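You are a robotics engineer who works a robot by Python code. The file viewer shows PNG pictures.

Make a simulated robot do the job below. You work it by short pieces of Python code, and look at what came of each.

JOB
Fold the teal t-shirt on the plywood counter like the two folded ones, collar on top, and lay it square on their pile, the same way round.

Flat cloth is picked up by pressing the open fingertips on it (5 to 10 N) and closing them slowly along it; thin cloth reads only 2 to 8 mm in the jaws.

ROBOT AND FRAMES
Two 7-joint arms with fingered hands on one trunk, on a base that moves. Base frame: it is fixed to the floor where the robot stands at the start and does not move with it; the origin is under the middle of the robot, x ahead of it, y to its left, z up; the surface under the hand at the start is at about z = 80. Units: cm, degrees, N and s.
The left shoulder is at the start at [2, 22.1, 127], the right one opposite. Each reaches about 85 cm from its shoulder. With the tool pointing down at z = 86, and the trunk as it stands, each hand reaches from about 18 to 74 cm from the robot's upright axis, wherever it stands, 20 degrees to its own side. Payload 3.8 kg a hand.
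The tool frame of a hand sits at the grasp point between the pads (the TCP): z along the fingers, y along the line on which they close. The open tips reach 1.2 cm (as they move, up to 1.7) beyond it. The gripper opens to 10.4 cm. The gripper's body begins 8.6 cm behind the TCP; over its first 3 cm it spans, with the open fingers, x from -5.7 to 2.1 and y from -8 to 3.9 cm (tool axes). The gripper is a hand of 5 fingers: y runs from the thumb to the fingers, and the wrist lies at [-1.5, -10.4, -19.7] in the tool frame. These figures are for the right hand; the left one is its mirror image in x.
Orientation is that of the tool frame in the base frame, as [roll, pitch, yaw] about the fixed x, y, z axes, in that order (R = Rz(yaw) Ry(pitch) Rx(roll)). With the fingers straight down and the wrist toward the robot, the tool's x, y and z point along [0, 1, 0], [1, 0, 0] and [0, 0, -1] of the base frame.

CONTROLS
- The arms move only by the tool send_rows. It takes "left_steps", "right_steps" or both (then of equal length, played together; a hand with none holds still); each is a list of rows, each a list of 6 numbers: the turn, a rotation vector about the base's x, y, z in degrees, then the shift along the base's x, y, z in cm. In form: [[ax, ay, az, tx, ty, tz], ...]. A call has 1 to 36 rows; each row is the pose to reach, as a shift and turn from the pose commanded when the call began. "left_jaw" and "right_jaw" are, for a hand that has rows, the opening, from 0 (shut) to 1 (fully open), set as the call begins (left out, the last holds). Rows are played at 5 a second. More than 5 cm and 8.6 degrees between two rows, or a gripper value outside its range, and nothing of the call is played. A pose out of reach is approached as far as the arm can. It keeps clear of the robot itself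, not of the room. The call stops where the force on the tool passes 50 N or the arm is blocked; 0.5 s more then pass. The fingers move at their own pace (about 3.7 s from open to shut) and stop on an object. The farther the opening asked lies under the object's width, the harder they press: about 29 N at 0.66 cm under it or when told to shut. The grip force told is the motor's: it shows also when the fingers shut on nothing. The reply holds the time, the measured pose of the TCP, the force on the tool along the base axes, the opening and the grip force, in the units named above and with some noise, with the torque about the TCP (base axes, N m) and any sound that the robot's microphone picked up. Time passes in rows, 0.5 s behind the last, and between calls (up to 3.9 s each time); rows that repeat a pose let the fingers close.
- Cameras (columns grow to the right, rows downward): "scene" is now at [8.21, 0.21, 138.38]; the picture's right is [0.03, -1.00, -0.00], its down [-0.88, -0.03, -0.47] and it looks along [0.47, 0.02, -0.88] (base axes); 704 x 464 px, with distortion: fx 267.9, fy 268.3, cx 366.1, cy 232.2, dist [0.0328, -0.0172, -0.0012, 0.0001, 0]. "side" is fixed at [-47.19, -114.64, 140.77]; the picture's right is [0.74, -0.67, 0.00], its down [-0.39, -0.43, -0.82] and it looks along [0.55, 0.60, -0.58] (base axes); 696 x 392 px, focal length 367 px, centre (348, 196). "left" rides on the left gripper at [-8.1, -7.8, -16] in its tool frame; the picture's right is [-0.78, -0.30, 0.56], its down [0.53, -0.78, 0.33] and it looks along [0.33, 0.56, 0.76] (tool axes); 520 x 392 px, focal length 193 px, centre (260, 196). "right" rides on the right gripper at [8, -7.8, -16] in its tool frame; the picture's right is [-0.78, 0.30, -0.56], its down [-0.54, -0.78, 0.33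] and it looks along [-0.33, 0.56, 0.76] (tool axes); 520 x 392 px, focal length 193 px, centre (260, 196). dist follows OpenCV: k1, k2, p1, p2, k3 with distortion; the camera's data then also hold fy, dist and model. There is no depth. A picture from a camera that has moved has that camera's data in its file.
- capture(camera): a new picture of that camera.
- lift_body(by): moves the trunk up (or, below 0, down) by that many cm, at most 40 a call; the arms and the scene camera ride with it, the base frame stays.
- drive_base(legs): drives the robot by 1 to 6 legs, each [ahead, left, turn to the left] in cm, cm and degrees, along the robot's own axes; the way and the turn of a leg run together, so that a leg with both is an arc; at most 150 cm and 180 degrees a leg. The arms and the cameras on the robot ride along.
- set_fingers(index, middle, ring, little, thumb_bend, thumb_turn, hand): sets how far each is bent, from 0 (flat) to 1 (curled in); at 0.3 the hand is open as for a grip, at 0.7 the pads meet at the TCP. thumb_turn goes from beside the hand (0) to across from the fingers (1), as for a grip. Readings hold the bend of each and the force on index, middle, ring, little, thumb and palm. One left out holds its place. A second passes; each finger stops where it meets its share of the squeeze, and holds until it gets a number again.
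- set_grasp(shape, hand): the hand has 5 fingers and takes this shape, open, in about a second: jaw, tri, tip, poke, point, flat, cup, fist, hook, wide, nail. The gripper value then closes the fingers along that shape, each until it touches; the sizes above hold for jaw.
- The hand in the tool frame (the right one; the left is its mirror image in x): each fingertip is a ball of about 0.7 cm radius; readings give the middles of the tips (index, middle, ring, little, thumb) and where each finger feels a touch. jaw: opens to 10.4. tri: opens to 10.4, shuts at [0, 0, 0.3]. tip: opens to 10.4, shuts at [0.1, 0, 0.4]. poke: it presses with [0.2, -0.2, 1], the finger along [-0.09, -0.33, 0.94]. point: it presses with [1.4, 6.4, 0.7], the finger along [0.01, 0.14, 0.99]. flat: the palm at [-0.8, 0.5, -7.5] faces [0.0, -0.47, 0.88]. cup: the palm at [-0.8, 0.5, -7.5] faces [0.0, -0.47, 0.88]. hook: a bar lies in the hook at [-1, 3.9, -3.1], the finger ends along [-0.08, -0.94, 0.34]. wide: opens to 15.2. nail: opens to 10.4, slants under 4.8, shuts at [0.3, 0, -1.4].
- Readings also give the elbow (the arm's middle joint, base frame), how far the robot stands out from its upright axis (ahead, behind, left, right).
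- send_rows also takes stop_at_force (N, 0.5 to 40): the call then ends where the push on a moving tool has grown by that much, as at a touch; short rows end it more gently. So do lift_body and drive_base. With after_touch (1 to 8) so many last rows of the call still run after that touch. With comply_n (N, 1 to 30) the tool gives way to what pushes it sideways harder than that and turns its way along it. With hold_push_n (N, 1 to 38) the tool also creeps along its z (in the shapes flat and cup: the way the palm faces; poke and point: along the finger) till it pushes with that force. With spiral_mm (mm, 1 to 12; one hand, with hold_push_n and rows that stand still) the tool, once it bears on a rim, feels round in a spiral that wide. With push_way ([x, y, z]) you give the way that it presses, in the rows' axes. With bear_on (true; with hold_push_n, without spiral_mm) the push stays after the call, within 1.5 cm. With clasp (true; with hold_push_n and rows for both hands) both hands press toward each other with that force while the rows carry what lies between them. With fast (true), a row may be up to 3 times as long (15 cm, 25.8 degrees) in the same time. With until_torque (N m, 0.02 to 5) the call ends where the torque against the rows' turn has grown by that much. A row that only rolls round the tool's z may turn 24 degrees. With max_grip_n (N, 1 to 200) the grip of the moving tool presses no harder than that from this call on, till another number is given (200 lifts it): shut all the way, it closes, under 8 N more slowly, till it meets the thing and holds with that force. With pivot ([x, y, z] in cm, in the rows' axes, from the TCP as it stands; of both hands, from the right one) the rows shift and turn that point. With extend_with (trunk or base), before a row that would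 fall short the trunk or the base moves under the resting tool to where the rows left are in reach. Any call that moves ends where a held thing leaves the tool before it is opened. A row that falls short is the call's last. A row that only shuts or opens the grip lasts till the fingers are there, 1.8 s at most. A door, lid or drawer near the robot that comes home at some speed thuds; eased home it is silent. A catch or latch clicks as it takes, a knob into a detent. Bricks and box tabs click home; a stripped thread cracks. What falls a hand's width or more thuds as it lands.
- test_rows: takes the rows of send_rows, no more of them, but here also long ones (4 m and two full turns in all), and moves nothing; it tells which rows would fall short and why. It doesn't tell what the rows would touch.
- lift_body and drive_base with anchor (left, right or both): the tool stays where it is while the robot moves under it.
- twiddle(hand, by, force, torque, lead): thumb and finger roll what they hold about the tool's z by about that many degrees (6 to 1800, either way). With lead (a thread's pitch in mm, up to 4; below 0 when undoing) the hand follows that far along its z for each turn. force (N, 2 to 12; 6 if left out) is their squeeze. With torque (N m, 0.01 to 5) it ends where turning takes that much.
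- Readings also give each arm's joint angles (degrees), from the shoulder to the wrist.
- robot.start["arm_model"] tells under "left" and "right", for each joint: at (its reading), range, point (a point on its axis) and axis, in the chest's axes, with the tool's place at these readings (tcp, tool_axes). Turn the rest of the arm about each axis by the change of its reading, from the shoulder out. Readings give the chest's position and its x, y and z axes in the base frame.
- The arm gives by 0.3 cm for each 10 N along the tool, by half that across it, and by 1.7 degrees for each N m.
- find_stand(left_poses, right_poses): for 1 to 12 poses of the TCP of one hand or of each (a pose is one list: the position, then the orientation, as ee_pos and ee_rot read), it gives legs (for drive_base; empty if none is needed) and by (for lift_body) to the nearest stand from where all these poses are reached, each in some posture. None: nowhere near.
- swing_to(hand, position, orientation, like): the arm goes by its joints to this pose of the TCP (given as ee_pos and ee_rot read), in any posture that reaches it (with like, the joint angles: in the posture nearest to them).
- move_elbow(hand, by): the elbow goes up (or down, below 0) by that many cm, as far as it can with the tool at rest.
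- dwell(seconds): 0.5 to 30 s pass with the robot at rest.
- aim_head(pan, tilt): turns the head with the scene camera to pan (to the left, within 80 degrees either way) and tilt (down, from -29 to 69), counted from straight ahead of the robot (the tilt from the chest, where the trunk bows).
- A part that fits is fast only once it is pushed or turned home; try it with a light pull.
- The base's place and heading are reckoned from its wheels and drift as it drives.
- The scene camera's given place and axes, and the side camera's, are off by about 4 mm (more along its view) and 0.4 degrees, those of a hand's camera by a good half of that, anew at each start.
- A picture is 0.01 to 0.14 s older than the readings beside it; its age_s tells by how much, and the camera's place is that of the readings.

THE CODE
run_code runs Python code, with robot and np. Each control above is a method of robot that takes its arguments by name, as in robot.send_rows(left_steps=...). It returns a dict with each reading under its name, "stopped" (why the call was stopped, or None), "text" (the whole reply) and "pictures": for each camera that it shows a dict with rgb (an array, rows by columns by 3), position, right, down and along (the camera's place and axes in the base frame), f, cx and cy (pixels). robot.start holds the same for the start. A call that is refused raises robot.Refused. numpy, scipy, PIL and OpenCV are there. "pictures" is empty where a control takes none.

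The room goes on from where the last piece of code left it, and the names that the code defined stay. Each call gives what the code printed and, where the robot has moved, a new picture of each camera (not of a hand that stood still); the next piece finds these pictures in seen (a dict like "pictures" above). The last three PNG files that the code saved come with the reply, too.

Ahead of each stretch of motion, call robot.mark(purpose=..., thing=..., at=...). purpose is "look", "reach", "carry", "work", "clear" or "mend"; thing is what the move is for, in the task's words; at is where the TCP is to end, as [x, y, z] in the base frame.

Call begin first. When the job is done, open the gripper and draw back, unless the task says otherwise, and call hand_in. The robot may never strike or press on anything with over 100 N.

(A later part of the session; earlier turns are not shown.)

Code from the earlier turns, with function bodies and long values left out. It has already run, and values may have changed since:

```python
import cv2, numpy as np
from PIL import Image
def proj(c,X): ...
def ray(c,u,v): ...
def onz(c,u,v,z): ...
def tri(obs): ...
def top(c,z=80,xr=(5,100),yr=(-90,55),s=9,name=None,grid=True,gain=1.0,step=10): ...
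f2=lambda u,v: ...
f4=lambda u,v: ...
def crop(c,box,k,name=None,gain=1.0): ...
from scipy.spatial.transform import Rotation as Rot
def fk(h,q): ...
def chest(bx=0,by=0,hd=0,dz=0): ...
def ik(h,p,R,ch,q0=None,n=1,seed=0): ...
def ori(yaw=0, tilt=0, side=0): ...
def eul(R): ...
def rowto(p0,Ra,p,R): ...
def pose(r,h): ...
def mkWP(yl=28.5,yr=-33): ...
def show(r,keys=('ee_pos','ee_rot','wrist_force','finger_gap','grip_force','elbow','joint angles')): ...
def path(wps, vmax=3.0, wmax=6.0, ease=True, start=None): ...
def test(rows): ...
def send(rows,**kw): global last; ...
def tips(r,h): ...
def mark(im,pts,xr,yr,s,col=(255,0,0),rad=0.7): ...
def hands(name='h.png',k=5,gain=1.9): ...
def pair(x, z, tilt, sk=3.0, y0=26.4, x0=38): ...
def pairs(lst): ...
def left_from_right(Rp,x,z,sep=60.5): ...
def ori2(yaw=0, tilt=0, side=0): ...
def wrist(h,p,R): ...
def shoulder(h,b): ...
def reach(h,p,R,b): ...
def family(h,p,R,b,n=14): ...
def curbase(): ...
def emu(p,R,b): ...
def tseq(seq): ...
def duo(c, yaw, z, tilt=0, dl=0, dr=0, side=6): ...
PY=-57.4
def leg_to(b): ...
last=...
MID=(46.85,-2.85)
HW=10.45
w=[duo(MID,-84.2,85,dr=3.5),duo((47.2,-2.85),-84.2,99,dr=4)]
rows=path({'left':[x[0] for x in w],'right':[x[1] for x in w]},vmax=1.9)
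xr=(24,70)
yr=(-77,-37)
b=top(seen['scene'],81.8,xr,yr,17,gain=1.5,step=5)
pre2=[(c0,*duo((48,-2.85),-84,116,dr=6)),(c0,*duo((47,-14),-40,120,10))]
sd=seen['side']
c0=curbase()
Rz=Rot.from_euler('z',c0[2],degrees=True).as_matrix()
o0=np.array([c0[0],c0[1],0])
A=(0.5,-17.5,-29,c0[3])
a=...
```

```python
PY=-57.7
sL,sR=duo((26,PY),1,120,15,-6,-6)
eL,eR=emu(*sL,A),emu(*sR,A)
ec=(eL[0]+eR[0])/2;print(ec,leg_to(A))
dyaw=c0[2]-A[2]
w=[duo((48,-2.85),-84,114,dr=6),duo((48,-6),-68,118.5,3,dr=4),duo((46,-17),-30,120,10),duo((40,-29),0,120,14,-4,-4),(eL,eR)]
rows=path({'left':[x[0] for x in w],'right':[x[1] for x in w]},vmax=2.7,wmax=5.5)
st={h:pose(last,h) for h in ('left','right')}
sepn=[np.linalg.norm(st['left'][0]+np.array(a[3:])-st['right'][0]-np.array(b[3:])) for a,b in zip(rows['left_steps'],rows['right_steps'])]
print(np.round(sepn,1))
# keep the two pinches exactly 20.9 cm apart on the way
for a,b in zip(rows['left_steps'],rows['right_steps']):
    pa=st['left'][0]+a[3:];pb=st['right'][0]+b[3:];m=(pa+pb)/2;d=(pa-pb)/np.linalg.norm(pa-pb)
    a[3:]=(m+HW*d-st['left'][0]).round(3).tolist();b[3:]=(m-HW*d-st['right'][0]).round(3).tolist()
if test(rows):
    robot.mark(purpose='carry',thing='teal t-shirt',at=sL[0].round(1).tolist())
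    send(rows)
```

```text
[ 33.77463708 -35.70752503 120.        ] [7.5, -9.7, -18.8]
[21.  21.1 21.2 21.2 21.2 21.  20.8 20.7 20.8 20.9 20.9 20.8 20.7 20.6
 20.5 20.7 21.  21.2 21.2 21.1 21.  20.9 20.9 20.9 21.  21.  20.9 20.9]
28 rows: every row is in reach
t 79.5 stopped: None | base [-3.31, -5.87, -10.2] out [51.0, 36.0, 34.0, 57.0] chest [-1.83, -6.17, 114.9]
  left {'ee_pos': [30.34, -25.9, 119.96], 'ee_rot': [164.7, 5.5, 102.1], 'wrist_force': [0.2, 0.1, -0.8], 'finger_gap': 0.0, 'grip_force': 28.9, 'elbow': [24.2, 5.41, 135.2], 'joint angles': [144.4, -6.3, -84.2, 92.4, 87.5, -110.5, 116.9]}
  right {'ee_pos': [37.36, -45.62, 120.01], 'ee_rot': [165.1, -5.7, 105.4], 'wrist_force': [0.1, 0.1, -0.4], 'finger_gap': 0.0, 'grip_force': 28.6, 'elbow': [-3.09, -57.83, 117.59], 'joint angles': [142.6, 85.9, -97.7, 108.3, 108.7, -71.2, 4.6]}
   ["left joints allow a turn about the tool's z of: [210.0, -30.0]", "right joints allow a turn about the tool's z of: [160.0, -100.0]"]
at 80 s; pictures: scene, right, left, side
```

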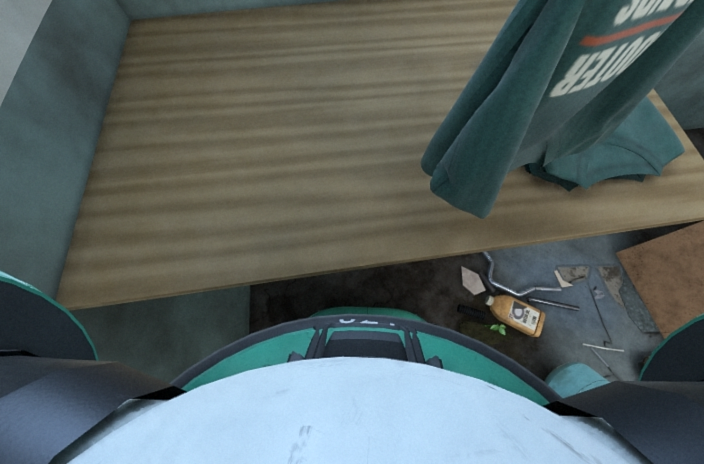

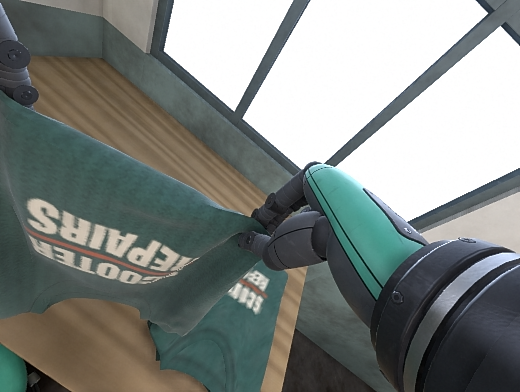

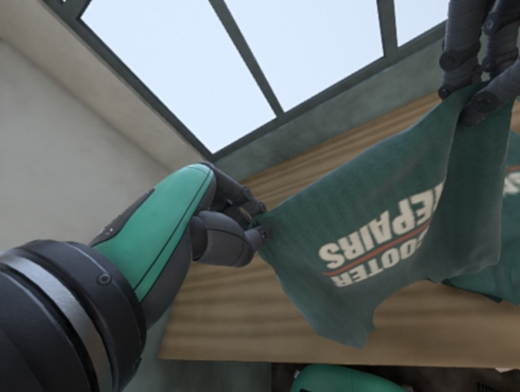

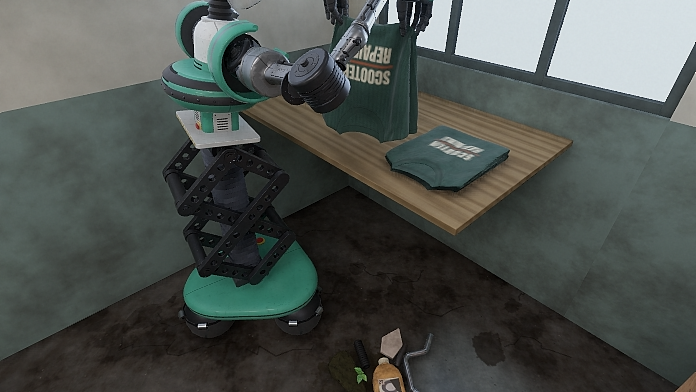

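```python
crop(seen['side'],(300,0,450,160),5,'c.png',gain=1.9)
HW=10.85
ok=tseq([(A,*duo((26,PY),1,115,15,-6,-6)),(A,*duo((35,PY),1,109,15,-6,-6)),(A,*duo((46,PY),1,100,12,-6,-6)),(A,*duo((54,PY),1,92,12,-6,-6)),(A,*duo((62,PY),1,86,12,-6,-6))])
if ok:
    robot.mark(purpose='carry',thing='teal t-shirt',at=[26,-47,120])
    last=robot.drive_base(legs=[leg_to(A)]);show(last)
```

```text
5 rows: right hand would fall short: row 5 (row 5: the arm is stretched; short by 0.5 cm and 0.0 degrees; the last pose is in reach with the trunk moved by -10.0 cm; with extend_with the robot looks for a place from which the rows are in reach)
at 82 s; pictures: scene, side, c.png
```

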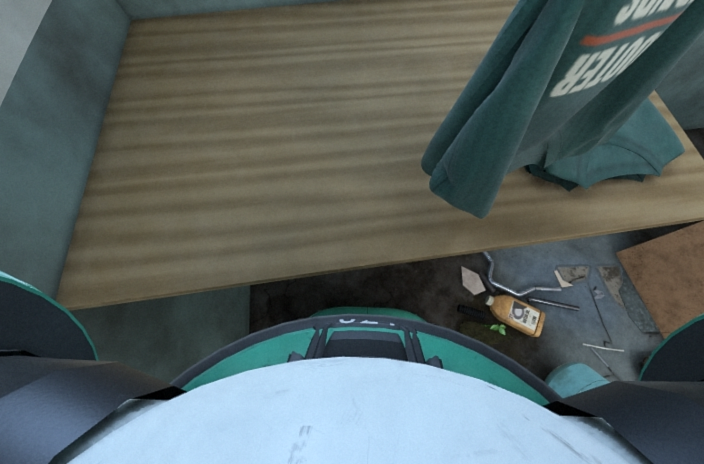

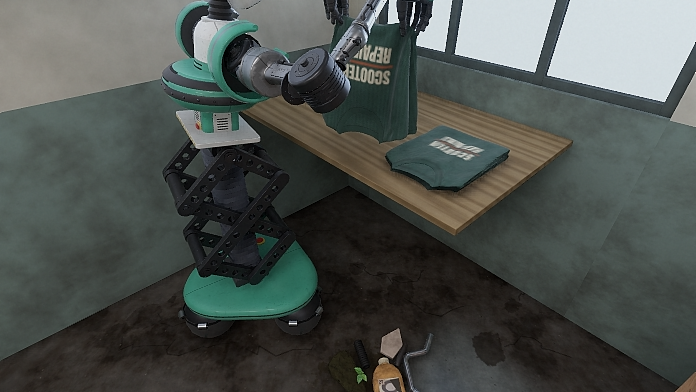

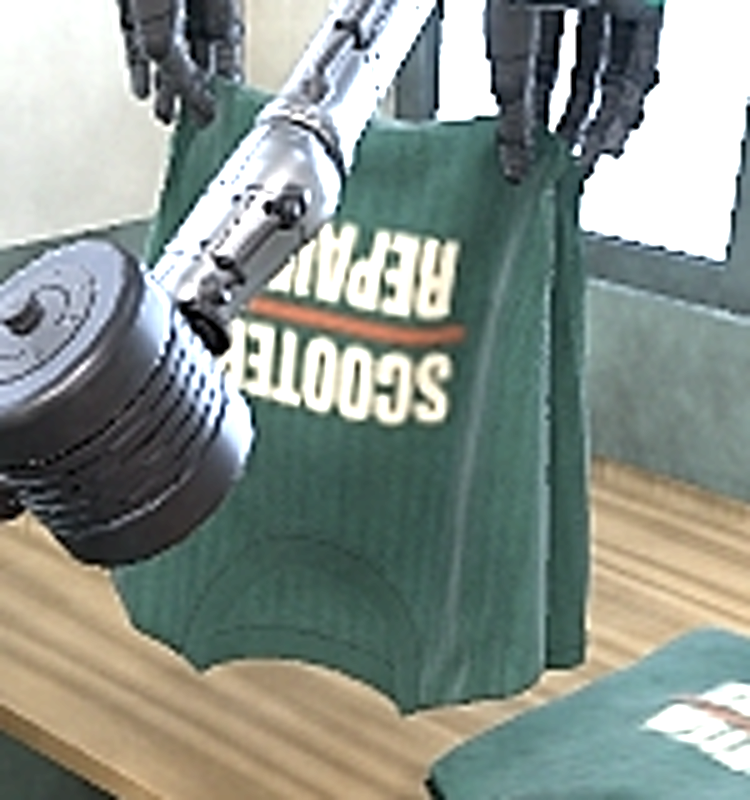

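```python
good=[]
for a in [(1.5,-18.5,-27),(1.5,-18.5,-29),(2,-19,-31)]:
    a=a+(c0[3],);print(a,end=' ')
    if tseq([(a,*duo((26,PY),1,115,15,-6,-6)),(a,*duo((35,PY),1,109,15,-6,-6)),(a,*duo((46,PY),1,100,12,-6,-6)),(a,*duo((54,PY),1,92,12,-6,-6)),(a,*duo((62.7,PY),1,86,10,-6,-6))]): good.append(a);break
if good:
    A=good[0]
    robot.mark(purpose='carry',thing='teal t-shirt',at=[28,-47,120])
    last=robot.drive_base(legs=[leg_to(A)]);show(last)
```

```text
(1.5, -18.5, -27, -12.239999999999995) 5 rows: every row is in reach
t 84.3 stopped: None | base [1.68, -18.84, -26.4] out [51.0, 36.0, 34.0, 57.0] chest [2.91, -19.34, 114.91]
  left {'ee_pos': [28.43, -47.22, 120.02], 'ee_rot': [164.7, 5.4, 86.2], 'wrist_force': [0.1, 0.5, -0.6], 'finger_gap': 0.0, 'grip_force': 28.8, 'elbow': [31.08, -15.39, 135.21], 'joint angles': [144.4, -6.4, -84.2, 92.2, 87.5, -110.6, 116.8]}
  right {'ee_pos': [29.75, -68.04, 120.03], 'ee_rot': [165.1, -5.7, 89.5], 'wrist_force': [-0.2, 0.1, -0.1], 'finger_gap': 0.0, 'grip_force': 28.9, 'elbow': [-12.49, -68.59, 117.61], 'joint angles': [142.5, 85.9, -97.7, 108.3, 108.7, -71.2, 4.6]}
at 84 s; pictures: scene, right, left, side
```

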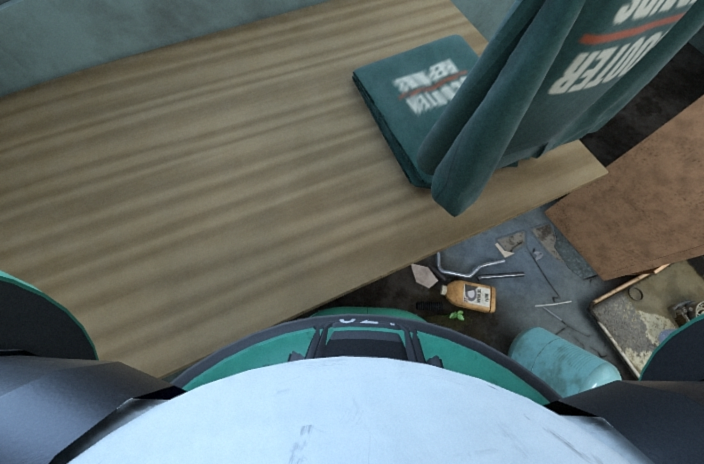

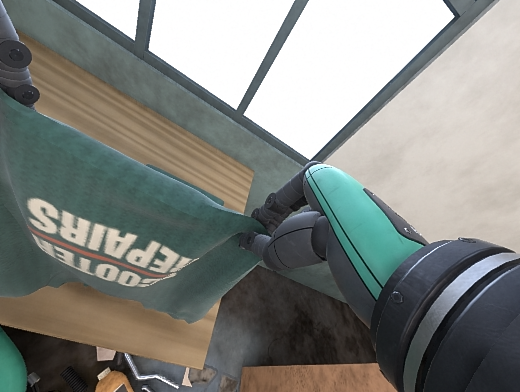

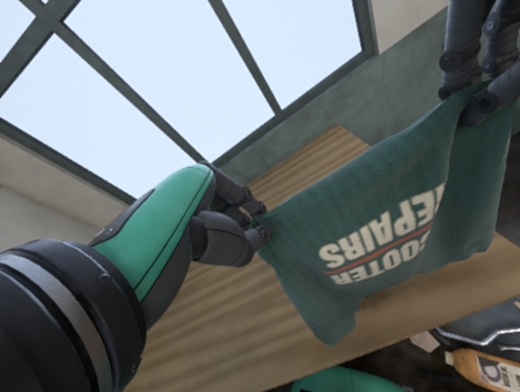

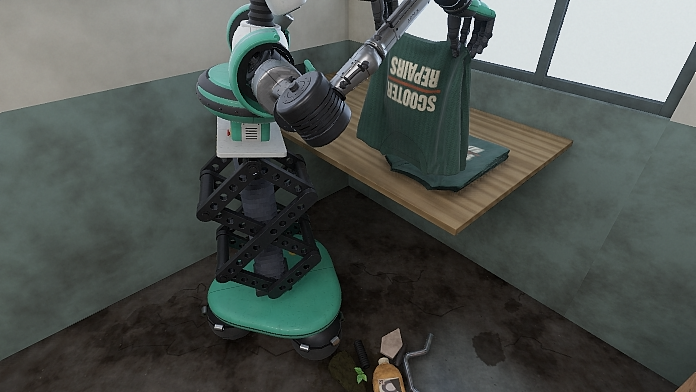

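```python
def cap(*names):
    out={}
    for n in names: out[n]=robot.capture(camera=n)['pictures'][n]
    return out
C=cap('scene','side','left','right')
crop(C['side'],(340,20,520,200),5,'c.png',gain=1.9)
a=crop(C['scene'],(340,0,704,230),3.8,'a.png',gain=1.8)
xr=(15,70);yr=(-85,-35)
a=top(C['scene'],83.2,xr,yr,14,gain=1.5,step=5);b=top(C['scene'],80,xr,yr,14,gain=1.5,step=5)
Image.fromarray(np.hstack([a,b])).save('b.png')
```

```text
at 87 s; pictures: c.png, a.png, b.png
```

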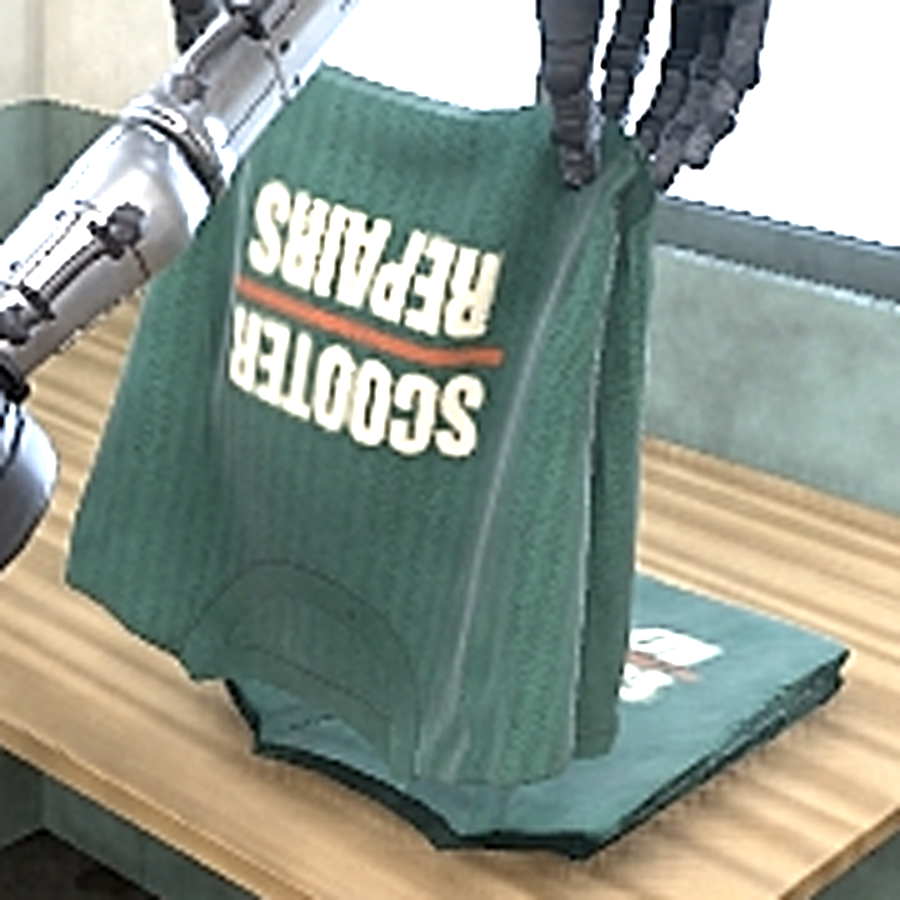

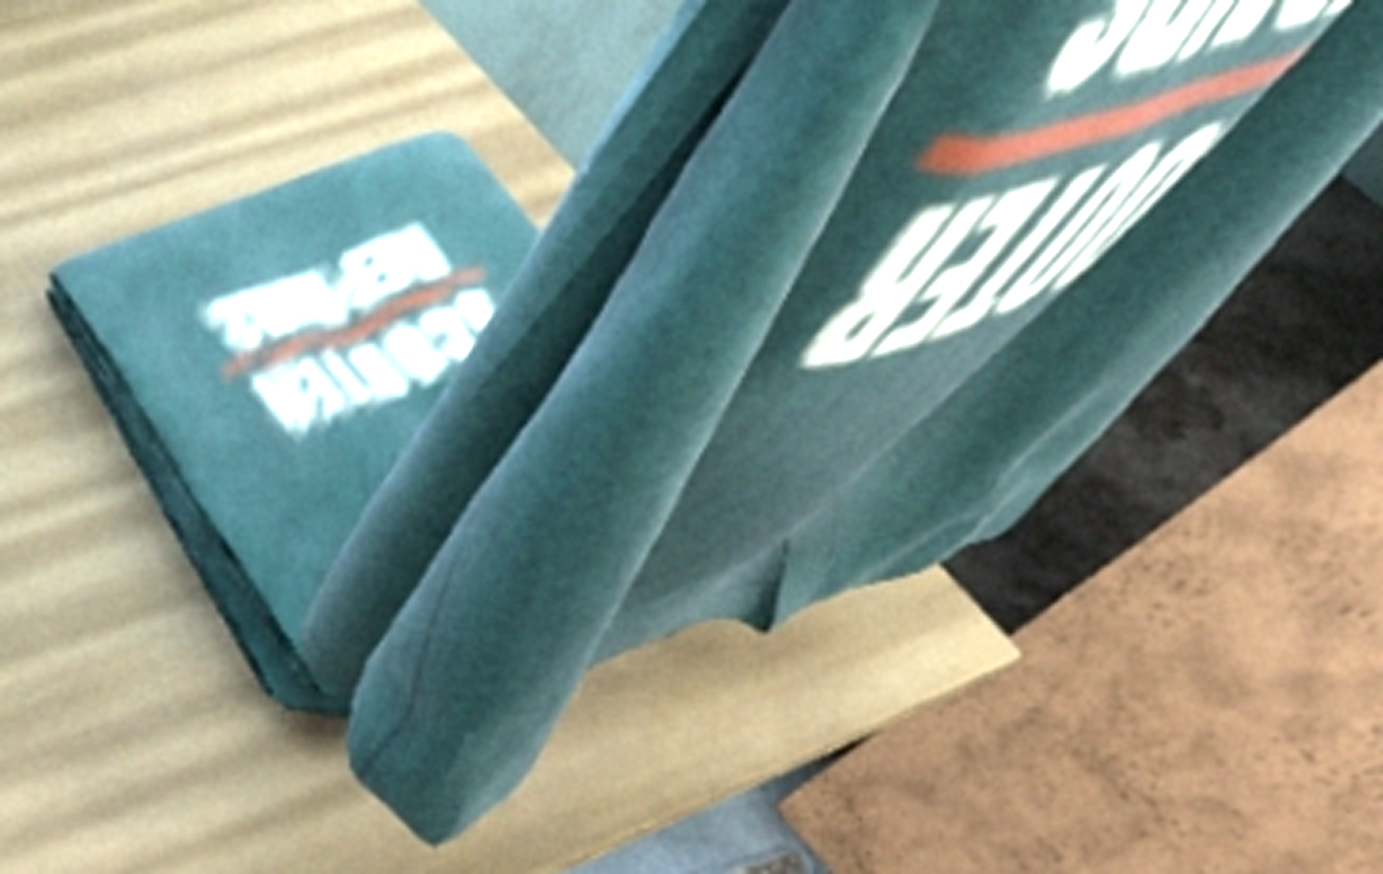

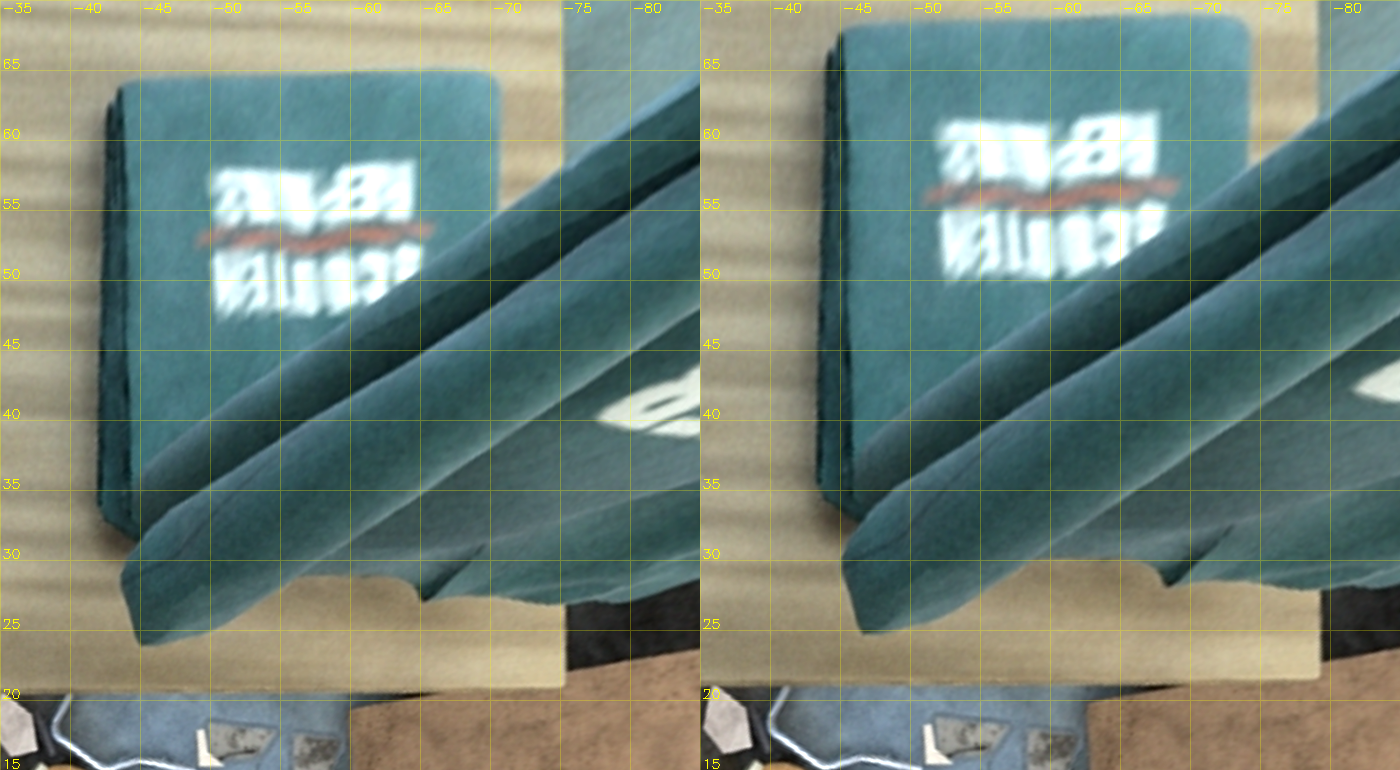

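```python
s3=lambda u,v:(C['scene'],340+u/3.8-.37,v/3.8-.37)
d5=lambda u,v:(C['side'],340+u/5-.4,20+v/5-.4)
print('collar tip R',tri([s3(768,630),d5(417,778)]))
print('shoulder L',tri([s3(435,845),d5(66,578)]))
print('red L',tri([s3(920,160),d5(236,285)]))
print('shoulder R',tri([s3(990,540),d5(560,772)]))
print('pile far R',tri([s3(455,133),d5(850,652)]))
for nm,p in [('tipL',(195,680)),('hemR',(612,750))]:
    o,d=ray(*d5(*p));print(nm,[(o+d*(x-o[0])/d[0]).round(1) for x in (25,27,29,31,33)])
o,d=ray(*s3(305,660));print('hemL',[(o+d*(z-o[2])/d[2]).round(1) for z in (87,89,91)])
a=crop(C['left'],(230,60,520,380),2.5,gain=1.8);b=crop(C['right'],(0,60,290,380),2.5,gain=1.6)
Image.fromarray(np.hstack([a,b])).save('a.png')
```

```text
collar tip R (array([ 26.91, -63.64,  85.72]), [0.72, 0.72])
shoulder L (array([ 21.78, -40.78,  91.98]), [0.12, 0.12])
red L (array([ 26.41, -48.92, 110.38]), [0.15, 0.15])
shoulder R (array([ 26.14, -72.18,  89.63]), [1.58, 1.58])
pile far R (array([ 64.54, -70.75,  83.29]), [0.25, 0.25])
tipL [array([ 25. , -48.9,  87.2]), array([ 27. , -47.1,  85.7]), array([ 29. , -45.3,  84.2]), array([ 31. , -43.4,  82.7]), array([ 33. , -41.6,  81.2])]
hemR [array([ 25. , -76.5,  94.6]), array([ 27. , -75.4,  93.3]), array([ 29. , -74.4,  92. ]), array([ 31. , -73.3,  90.7]), array([ 33. , -72.3,  89.4])]
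hemL [array([ 32.9, -42.6,  87. ]), array([ 31.9, -41.6,  89. ]), array([ 30.8, -40.7,  91. ])]
at 87 s; pictures: a.png
```

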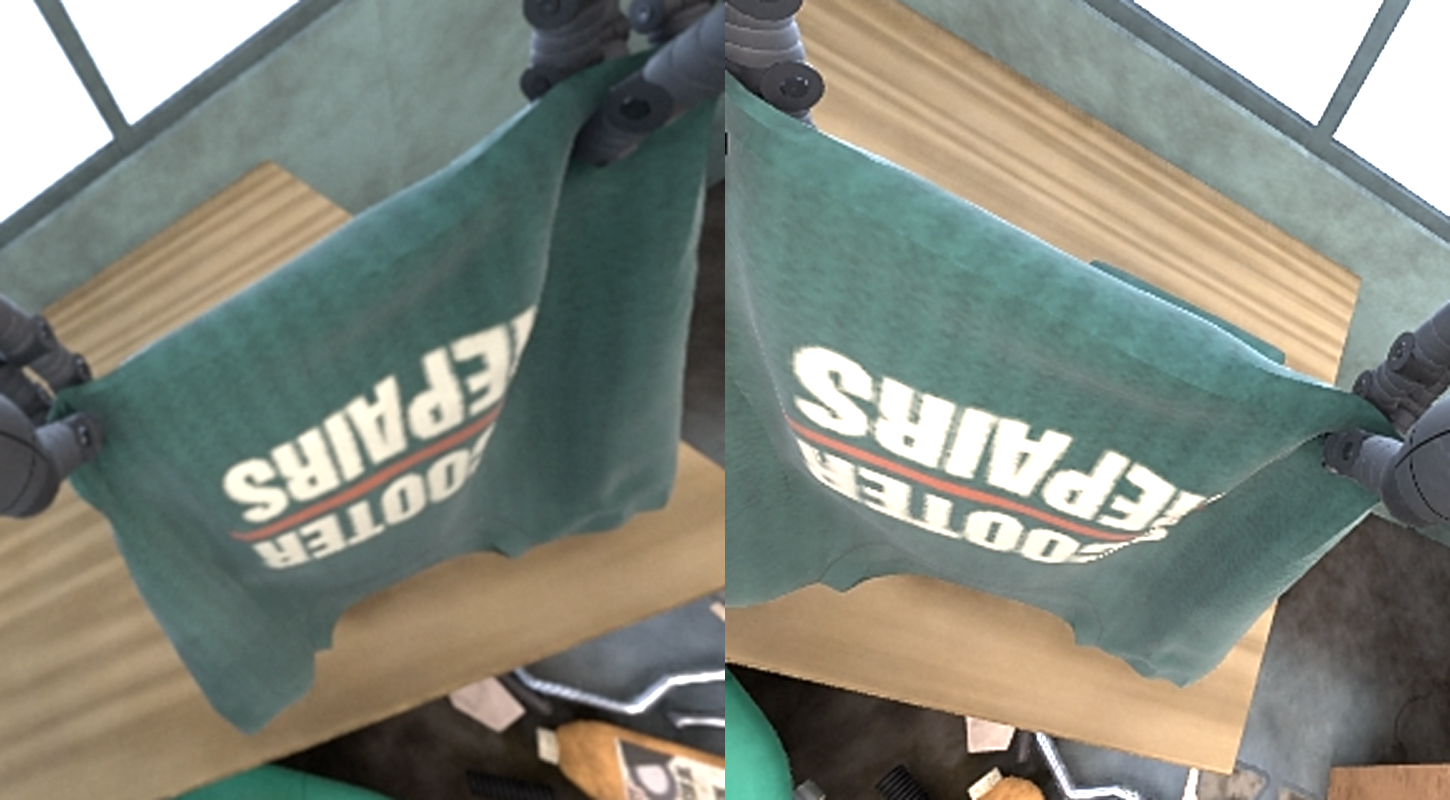

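```python
for nm,p in [('seam end',(355,765)),('edge low',(347,735)),('edge mid',(470,495)),('edge up',(640,250))]:
    o,d=ray(*s3(*p));print(nm,[(o+d*(x-o[0])/d[0]).round(1) for x in (24,26,28)])
l25=lambda u,v:(C['left'],230+u/2.5-.3,60+v/2.5-.3)
r25=lambda u,v:(C['right'],(u-725)/2.5-.3,60+v/2.5-.3)
print('shoulder L',tri([s3(435,845),d5(66,578),l25(250,735)]))
print('tip L',tri([l25(328,648),r25(845,592),d5(195,680)]))
print('tip R',tri([l25(512,556),r25(1080,645),d5(417,778),s3(768,630)]))
print('shoulder R',tri([l25(668,505),r25(1185,686)]))
crop(C['scene'],(400,60,580,235),6,'a.png',gain=2.2);
```

```text
seam end [array([ 24. , -37.7,  96.3]), array([ 26. , -40.2,  91. ]), array([ 28. , -42.7,  85.7])]
edge low [array([ 24. , -36.8,  98.8]), array([ 26. , -39.1,  94. ]), array([ 28. , -41.4,  89.1])]
edge mid [array([ 24. , -37.3, 108.2]), array([ 26. , -39.7, 105.1]), array([ 28. , -42.1, 102. ])]
edge up [array([ 24. , -38.6, 113.1]), array([ 26. , -41.2, 110.9]), array([ 28. , -43.9, 108.7])]
shoulder L (array([ 21.83, -40.97,  91.88]), [0.22, 0.2, 0.28])
tip L (array([ 25.62, -48.49,  86.69]), [0.37, 0.47, 0.13])
tip R (array([ 26.82, -63.52,  85.7 ]), [0.45, 0.38, 0.85, 0.6])
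shoulder R (array([ 25.75, -72.14,  87.44]), [0.11, 0.11])
at 87 s; pictures: a.png
```

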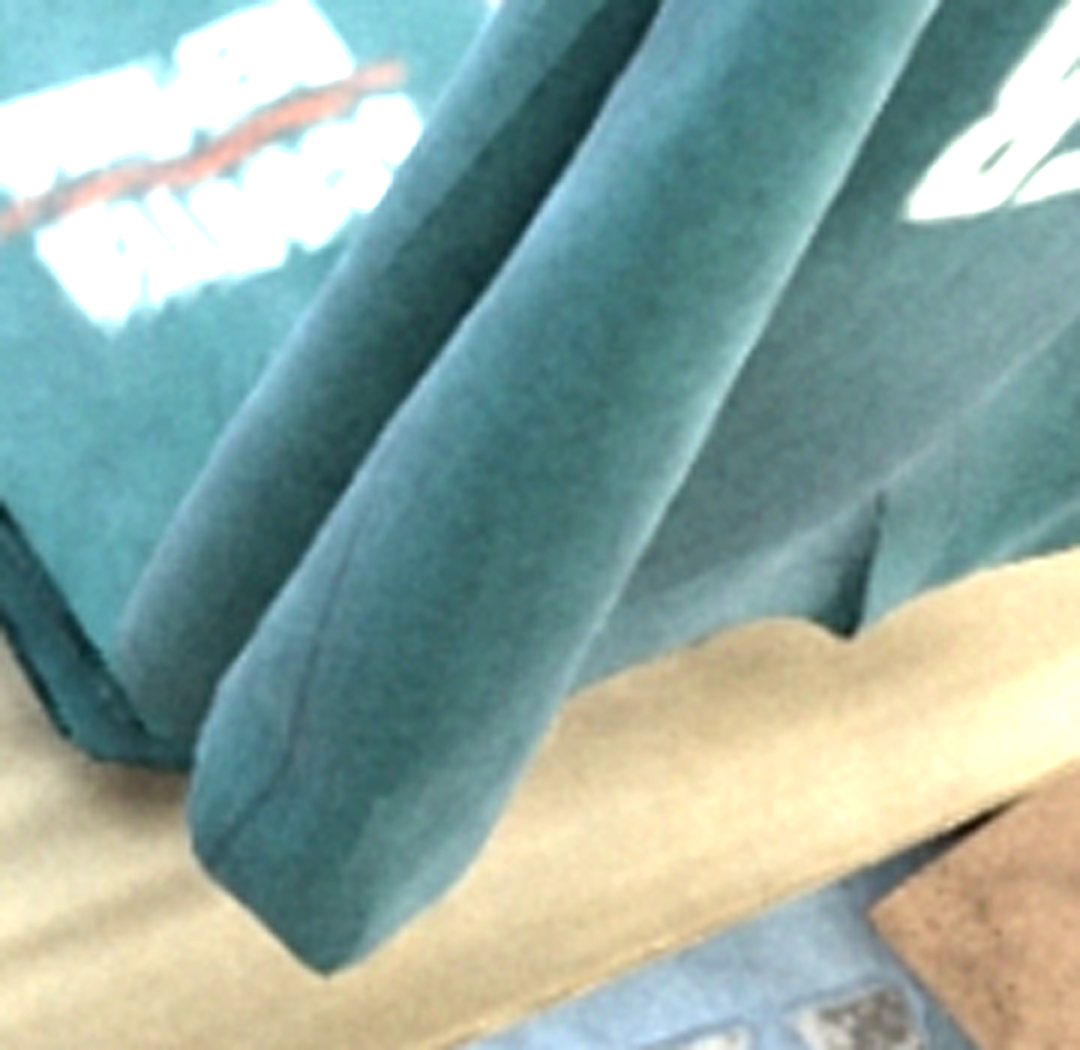

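```python
def duo2(c,yaw,z,hw,tilt=15,side=6,dl=-6,dr=-6,dz=0):
    a=np.radians(yaw);n=np.array([-np.sin(a),np.cos(a),0]);c=np.array([c[0],c[1],z]);e=np.array([0,0,dz/2])
    return (c+hw*n+e,ori(yaw+dl,tilt,-side)),(c-hw*n-e,ori(yaw+dr,tilt,side))
def duorows(w,**k): return path({'left':[x[0] for x in w],'right':[x[1] for x in w]},**k)
for hw,side,dl,dr in [(4,22,-10,0),(4,26,-8,-4),(4.5,20,-12,4),(3.5,26,-12,0)]:
    print(hw,side,dl,dr,end=' ')
    test(duorows([duo2((28,-58.6),2,120,hw,15,side,dl,dr,0.8)],vmax=1.2,wmax=3))
```

```text
4 22 -10 0 9 rows: every row is in reach
4 26 -8 -4 10 rows: every row is in reach
4.5 20 -12 4 8 rows: every row is in reach
3.5 26 -12 0 10 rows: every row is in reach
at 87 s; pictures: scene, side
```

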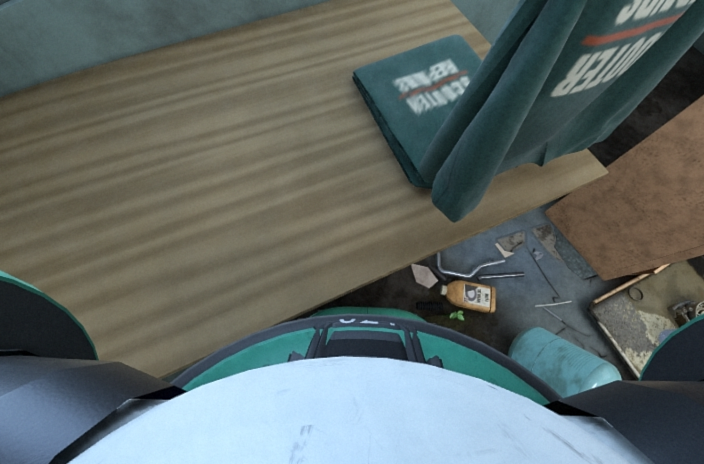

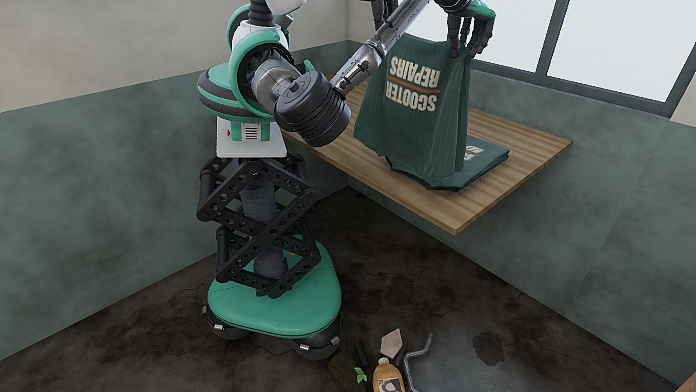

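```python
robot.mark(purpose='mend',thing='teal t-shirt',at=[28,-54.6,120.4])
send(duorows([duo2((28,-58.6),2,120,4,15,25,-10,0,0.8)],vmax=1.2,wmax=2.6))
```

```text
t 89.4 stopped: None | base [1.69, -18.81, -26.4] out [48.0, 37.0, 34.0, 57.0] chest [2.9, -19.33, 114.95]
  left {'ee_pos': [27.79, -54.52, 120.33], 'ee_rot': [163.4, 24.1, 75.0], 'wrist_force': [0.1, 0.8, -0.9], 'finger_gap': 0.0, 'grip_force': 29.0, 'elbow': [31.29, -14.39, 135.79], 'joint angles': [146.0, -4.4, -88.6, 95.4, 80.1, -88.2, 125.5]}
  right {'ee_pos': [28.14, -62.61, 119.6], 'ee_rot': [163.6, -24.3, 98.9], 'wrist_force': [0.0, -0.5, -0.4], 'finger_gap': 0.0, 'grip_force': 29.4, 'elbow': [-13.7, -68.3, 116.19], 'joint angles': [139.4, 89.5, -98.1, 108.8, 128.1, -69.6, 2.7]}
   ["left joints allow a turn about the tool's z of: [210.0, -60.0]", "right joints allow a turn about the tool's z of: [150.0, -100.0]"]
at 89 s; pictures: scene, right, left, side
```

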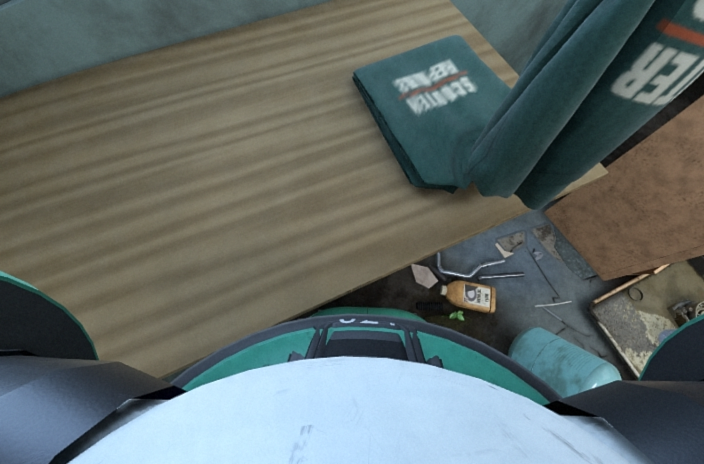

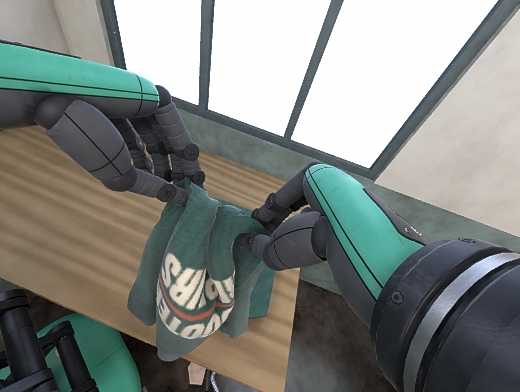

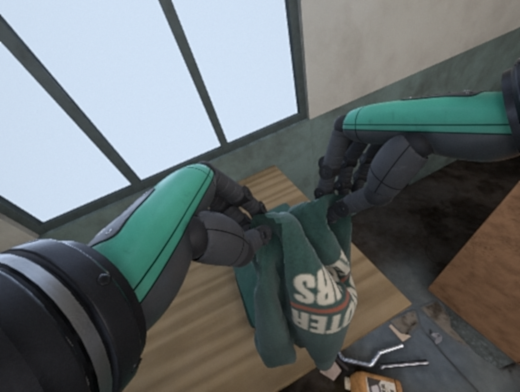

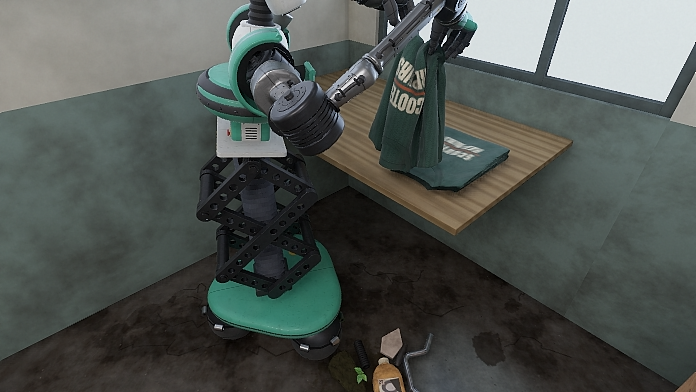

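```python
C=cap('scene','side','left','right')
crop(C['side'],(340,20,520,200),5,'c.png',gain=1.9)
a=crop(C['scene'],(340,0,704,230),3.8,'a.png',gain=1.8)
```

```text
at 90 s; pictures: c.png, a.png
```

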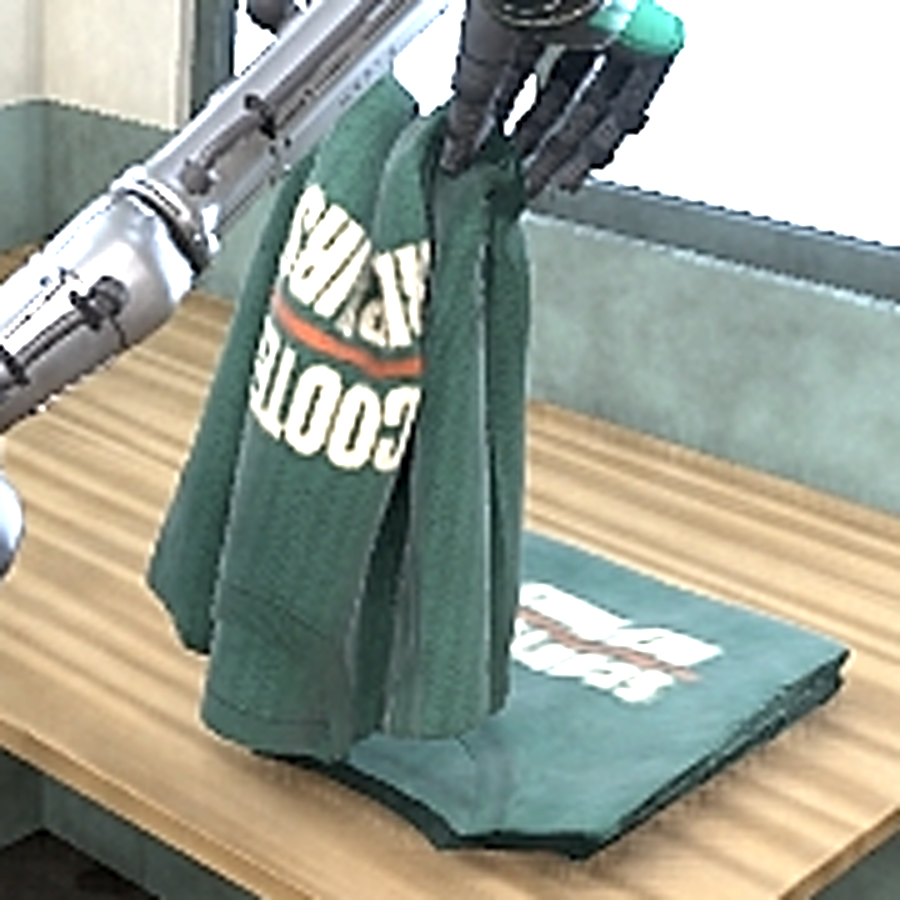

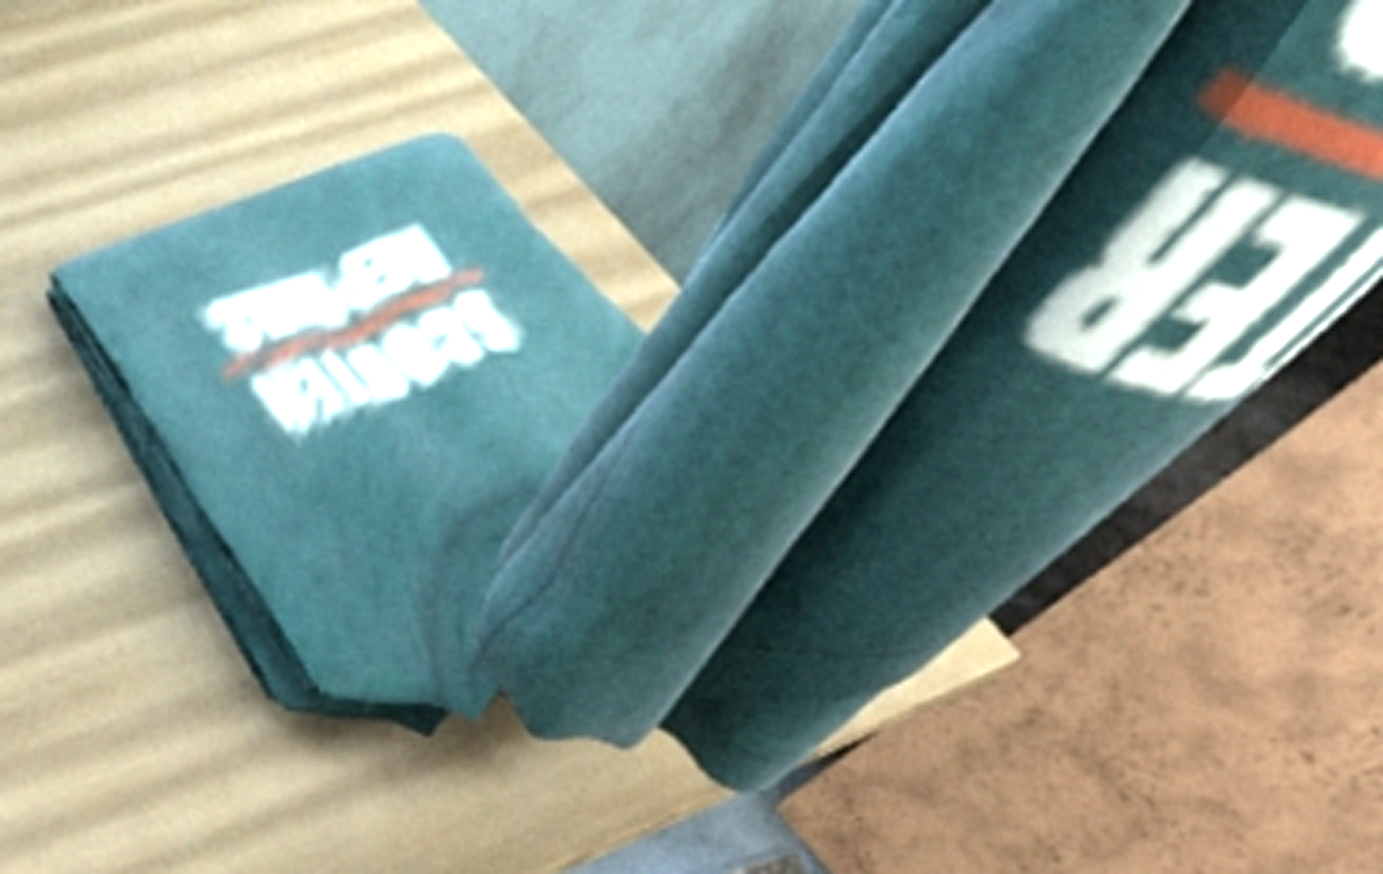

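```python
w1=[duo2((27,-58.7),2,118,9.8,15,9,-6,-4)]
rows=duorows(w1,vmax=1.3,wmax=3)
if test(rows):
    robot.mark(purpose='mend',thing='teal t-shirt',at=[26.7,-48.9,118])
    send(rows)
```

```text
8 rows: every row is in reach
t 92.3 stopped: None | base [1.68, -18.81, -26.4] out [49.0, 37.0, 34.0, 57.0] chest [2.92, -19.34, 114.91]
  left {'ee_pos': [26.72, -48.95, 118.05], 'ee_rot': [165.1, 8.9, 83.6], 'wrist_force': [0.1, -0.1, -0.7], 'finger_gap': 0.0, 'grip_force': 29.3, 'elbow': [29.31, -15.21, 136.5], 'joint angles': [149.1, -7.8, -88.5, 94.3, 91.3, -101.5, 121.3]}
  right {'ee_pos': [27.32, -68.48, 118.0], 'ee_rot': [164.7, -8.7, 90.5], 'wrist_force': [0.2, 0.1, -0.4], 'finger_gap': 0.0, 'grip_force': 29.3, 'elbow': [-14.7, -67.91, 115.3], 'joint angles': [139.1, 92.3, -95.3, 110.8, 111.6, -71.3, 1.4]}
   ["left joints allow a turn about the tool's z of: [220.0, -40.0]", "right joints allow a turn about the tool's z of: [160.0, -110.0]"]
at 92 s; pictures: scene, right, left, side
```

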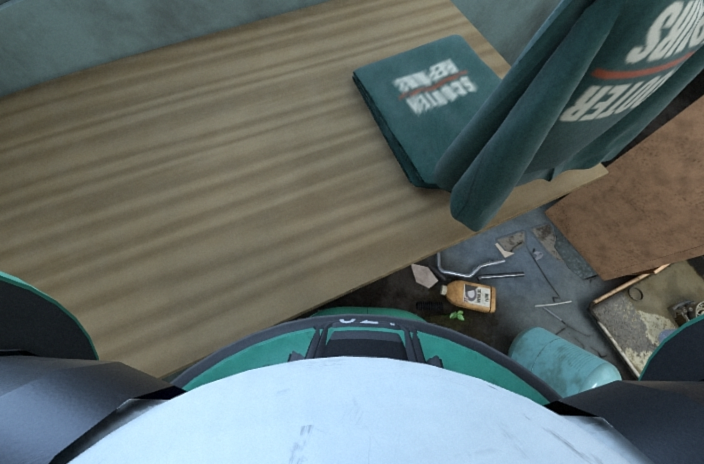

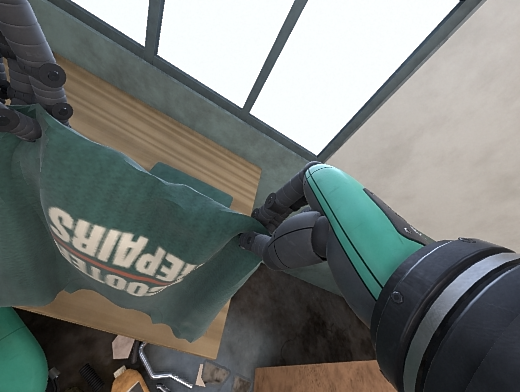

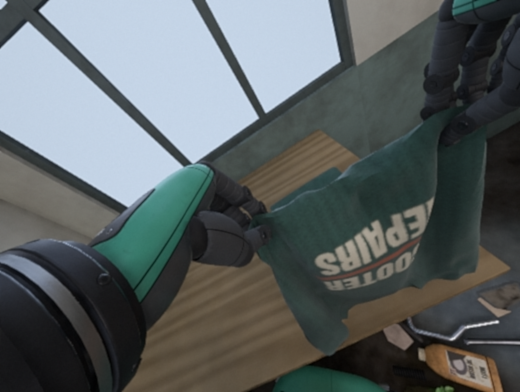

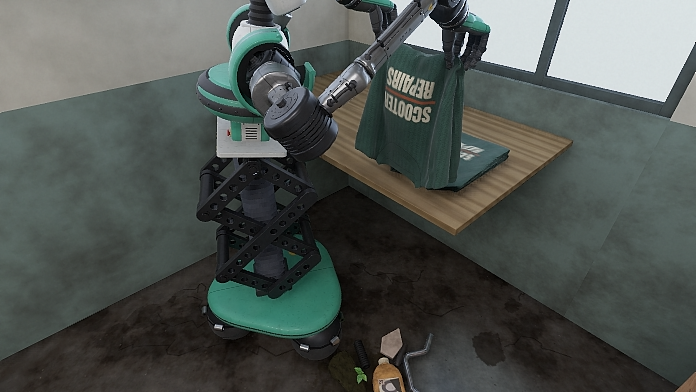

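```python
C=cap('scene','side','left','right')
crop(C['side'],(330,20,520,200),5,'c.png',gain=1.9)
a=crop(C['scene'],(340,0,704,260),3.8,'a.png',gain=1.8)
```

```text
at 94 s; pictures: c.png, a.png
```

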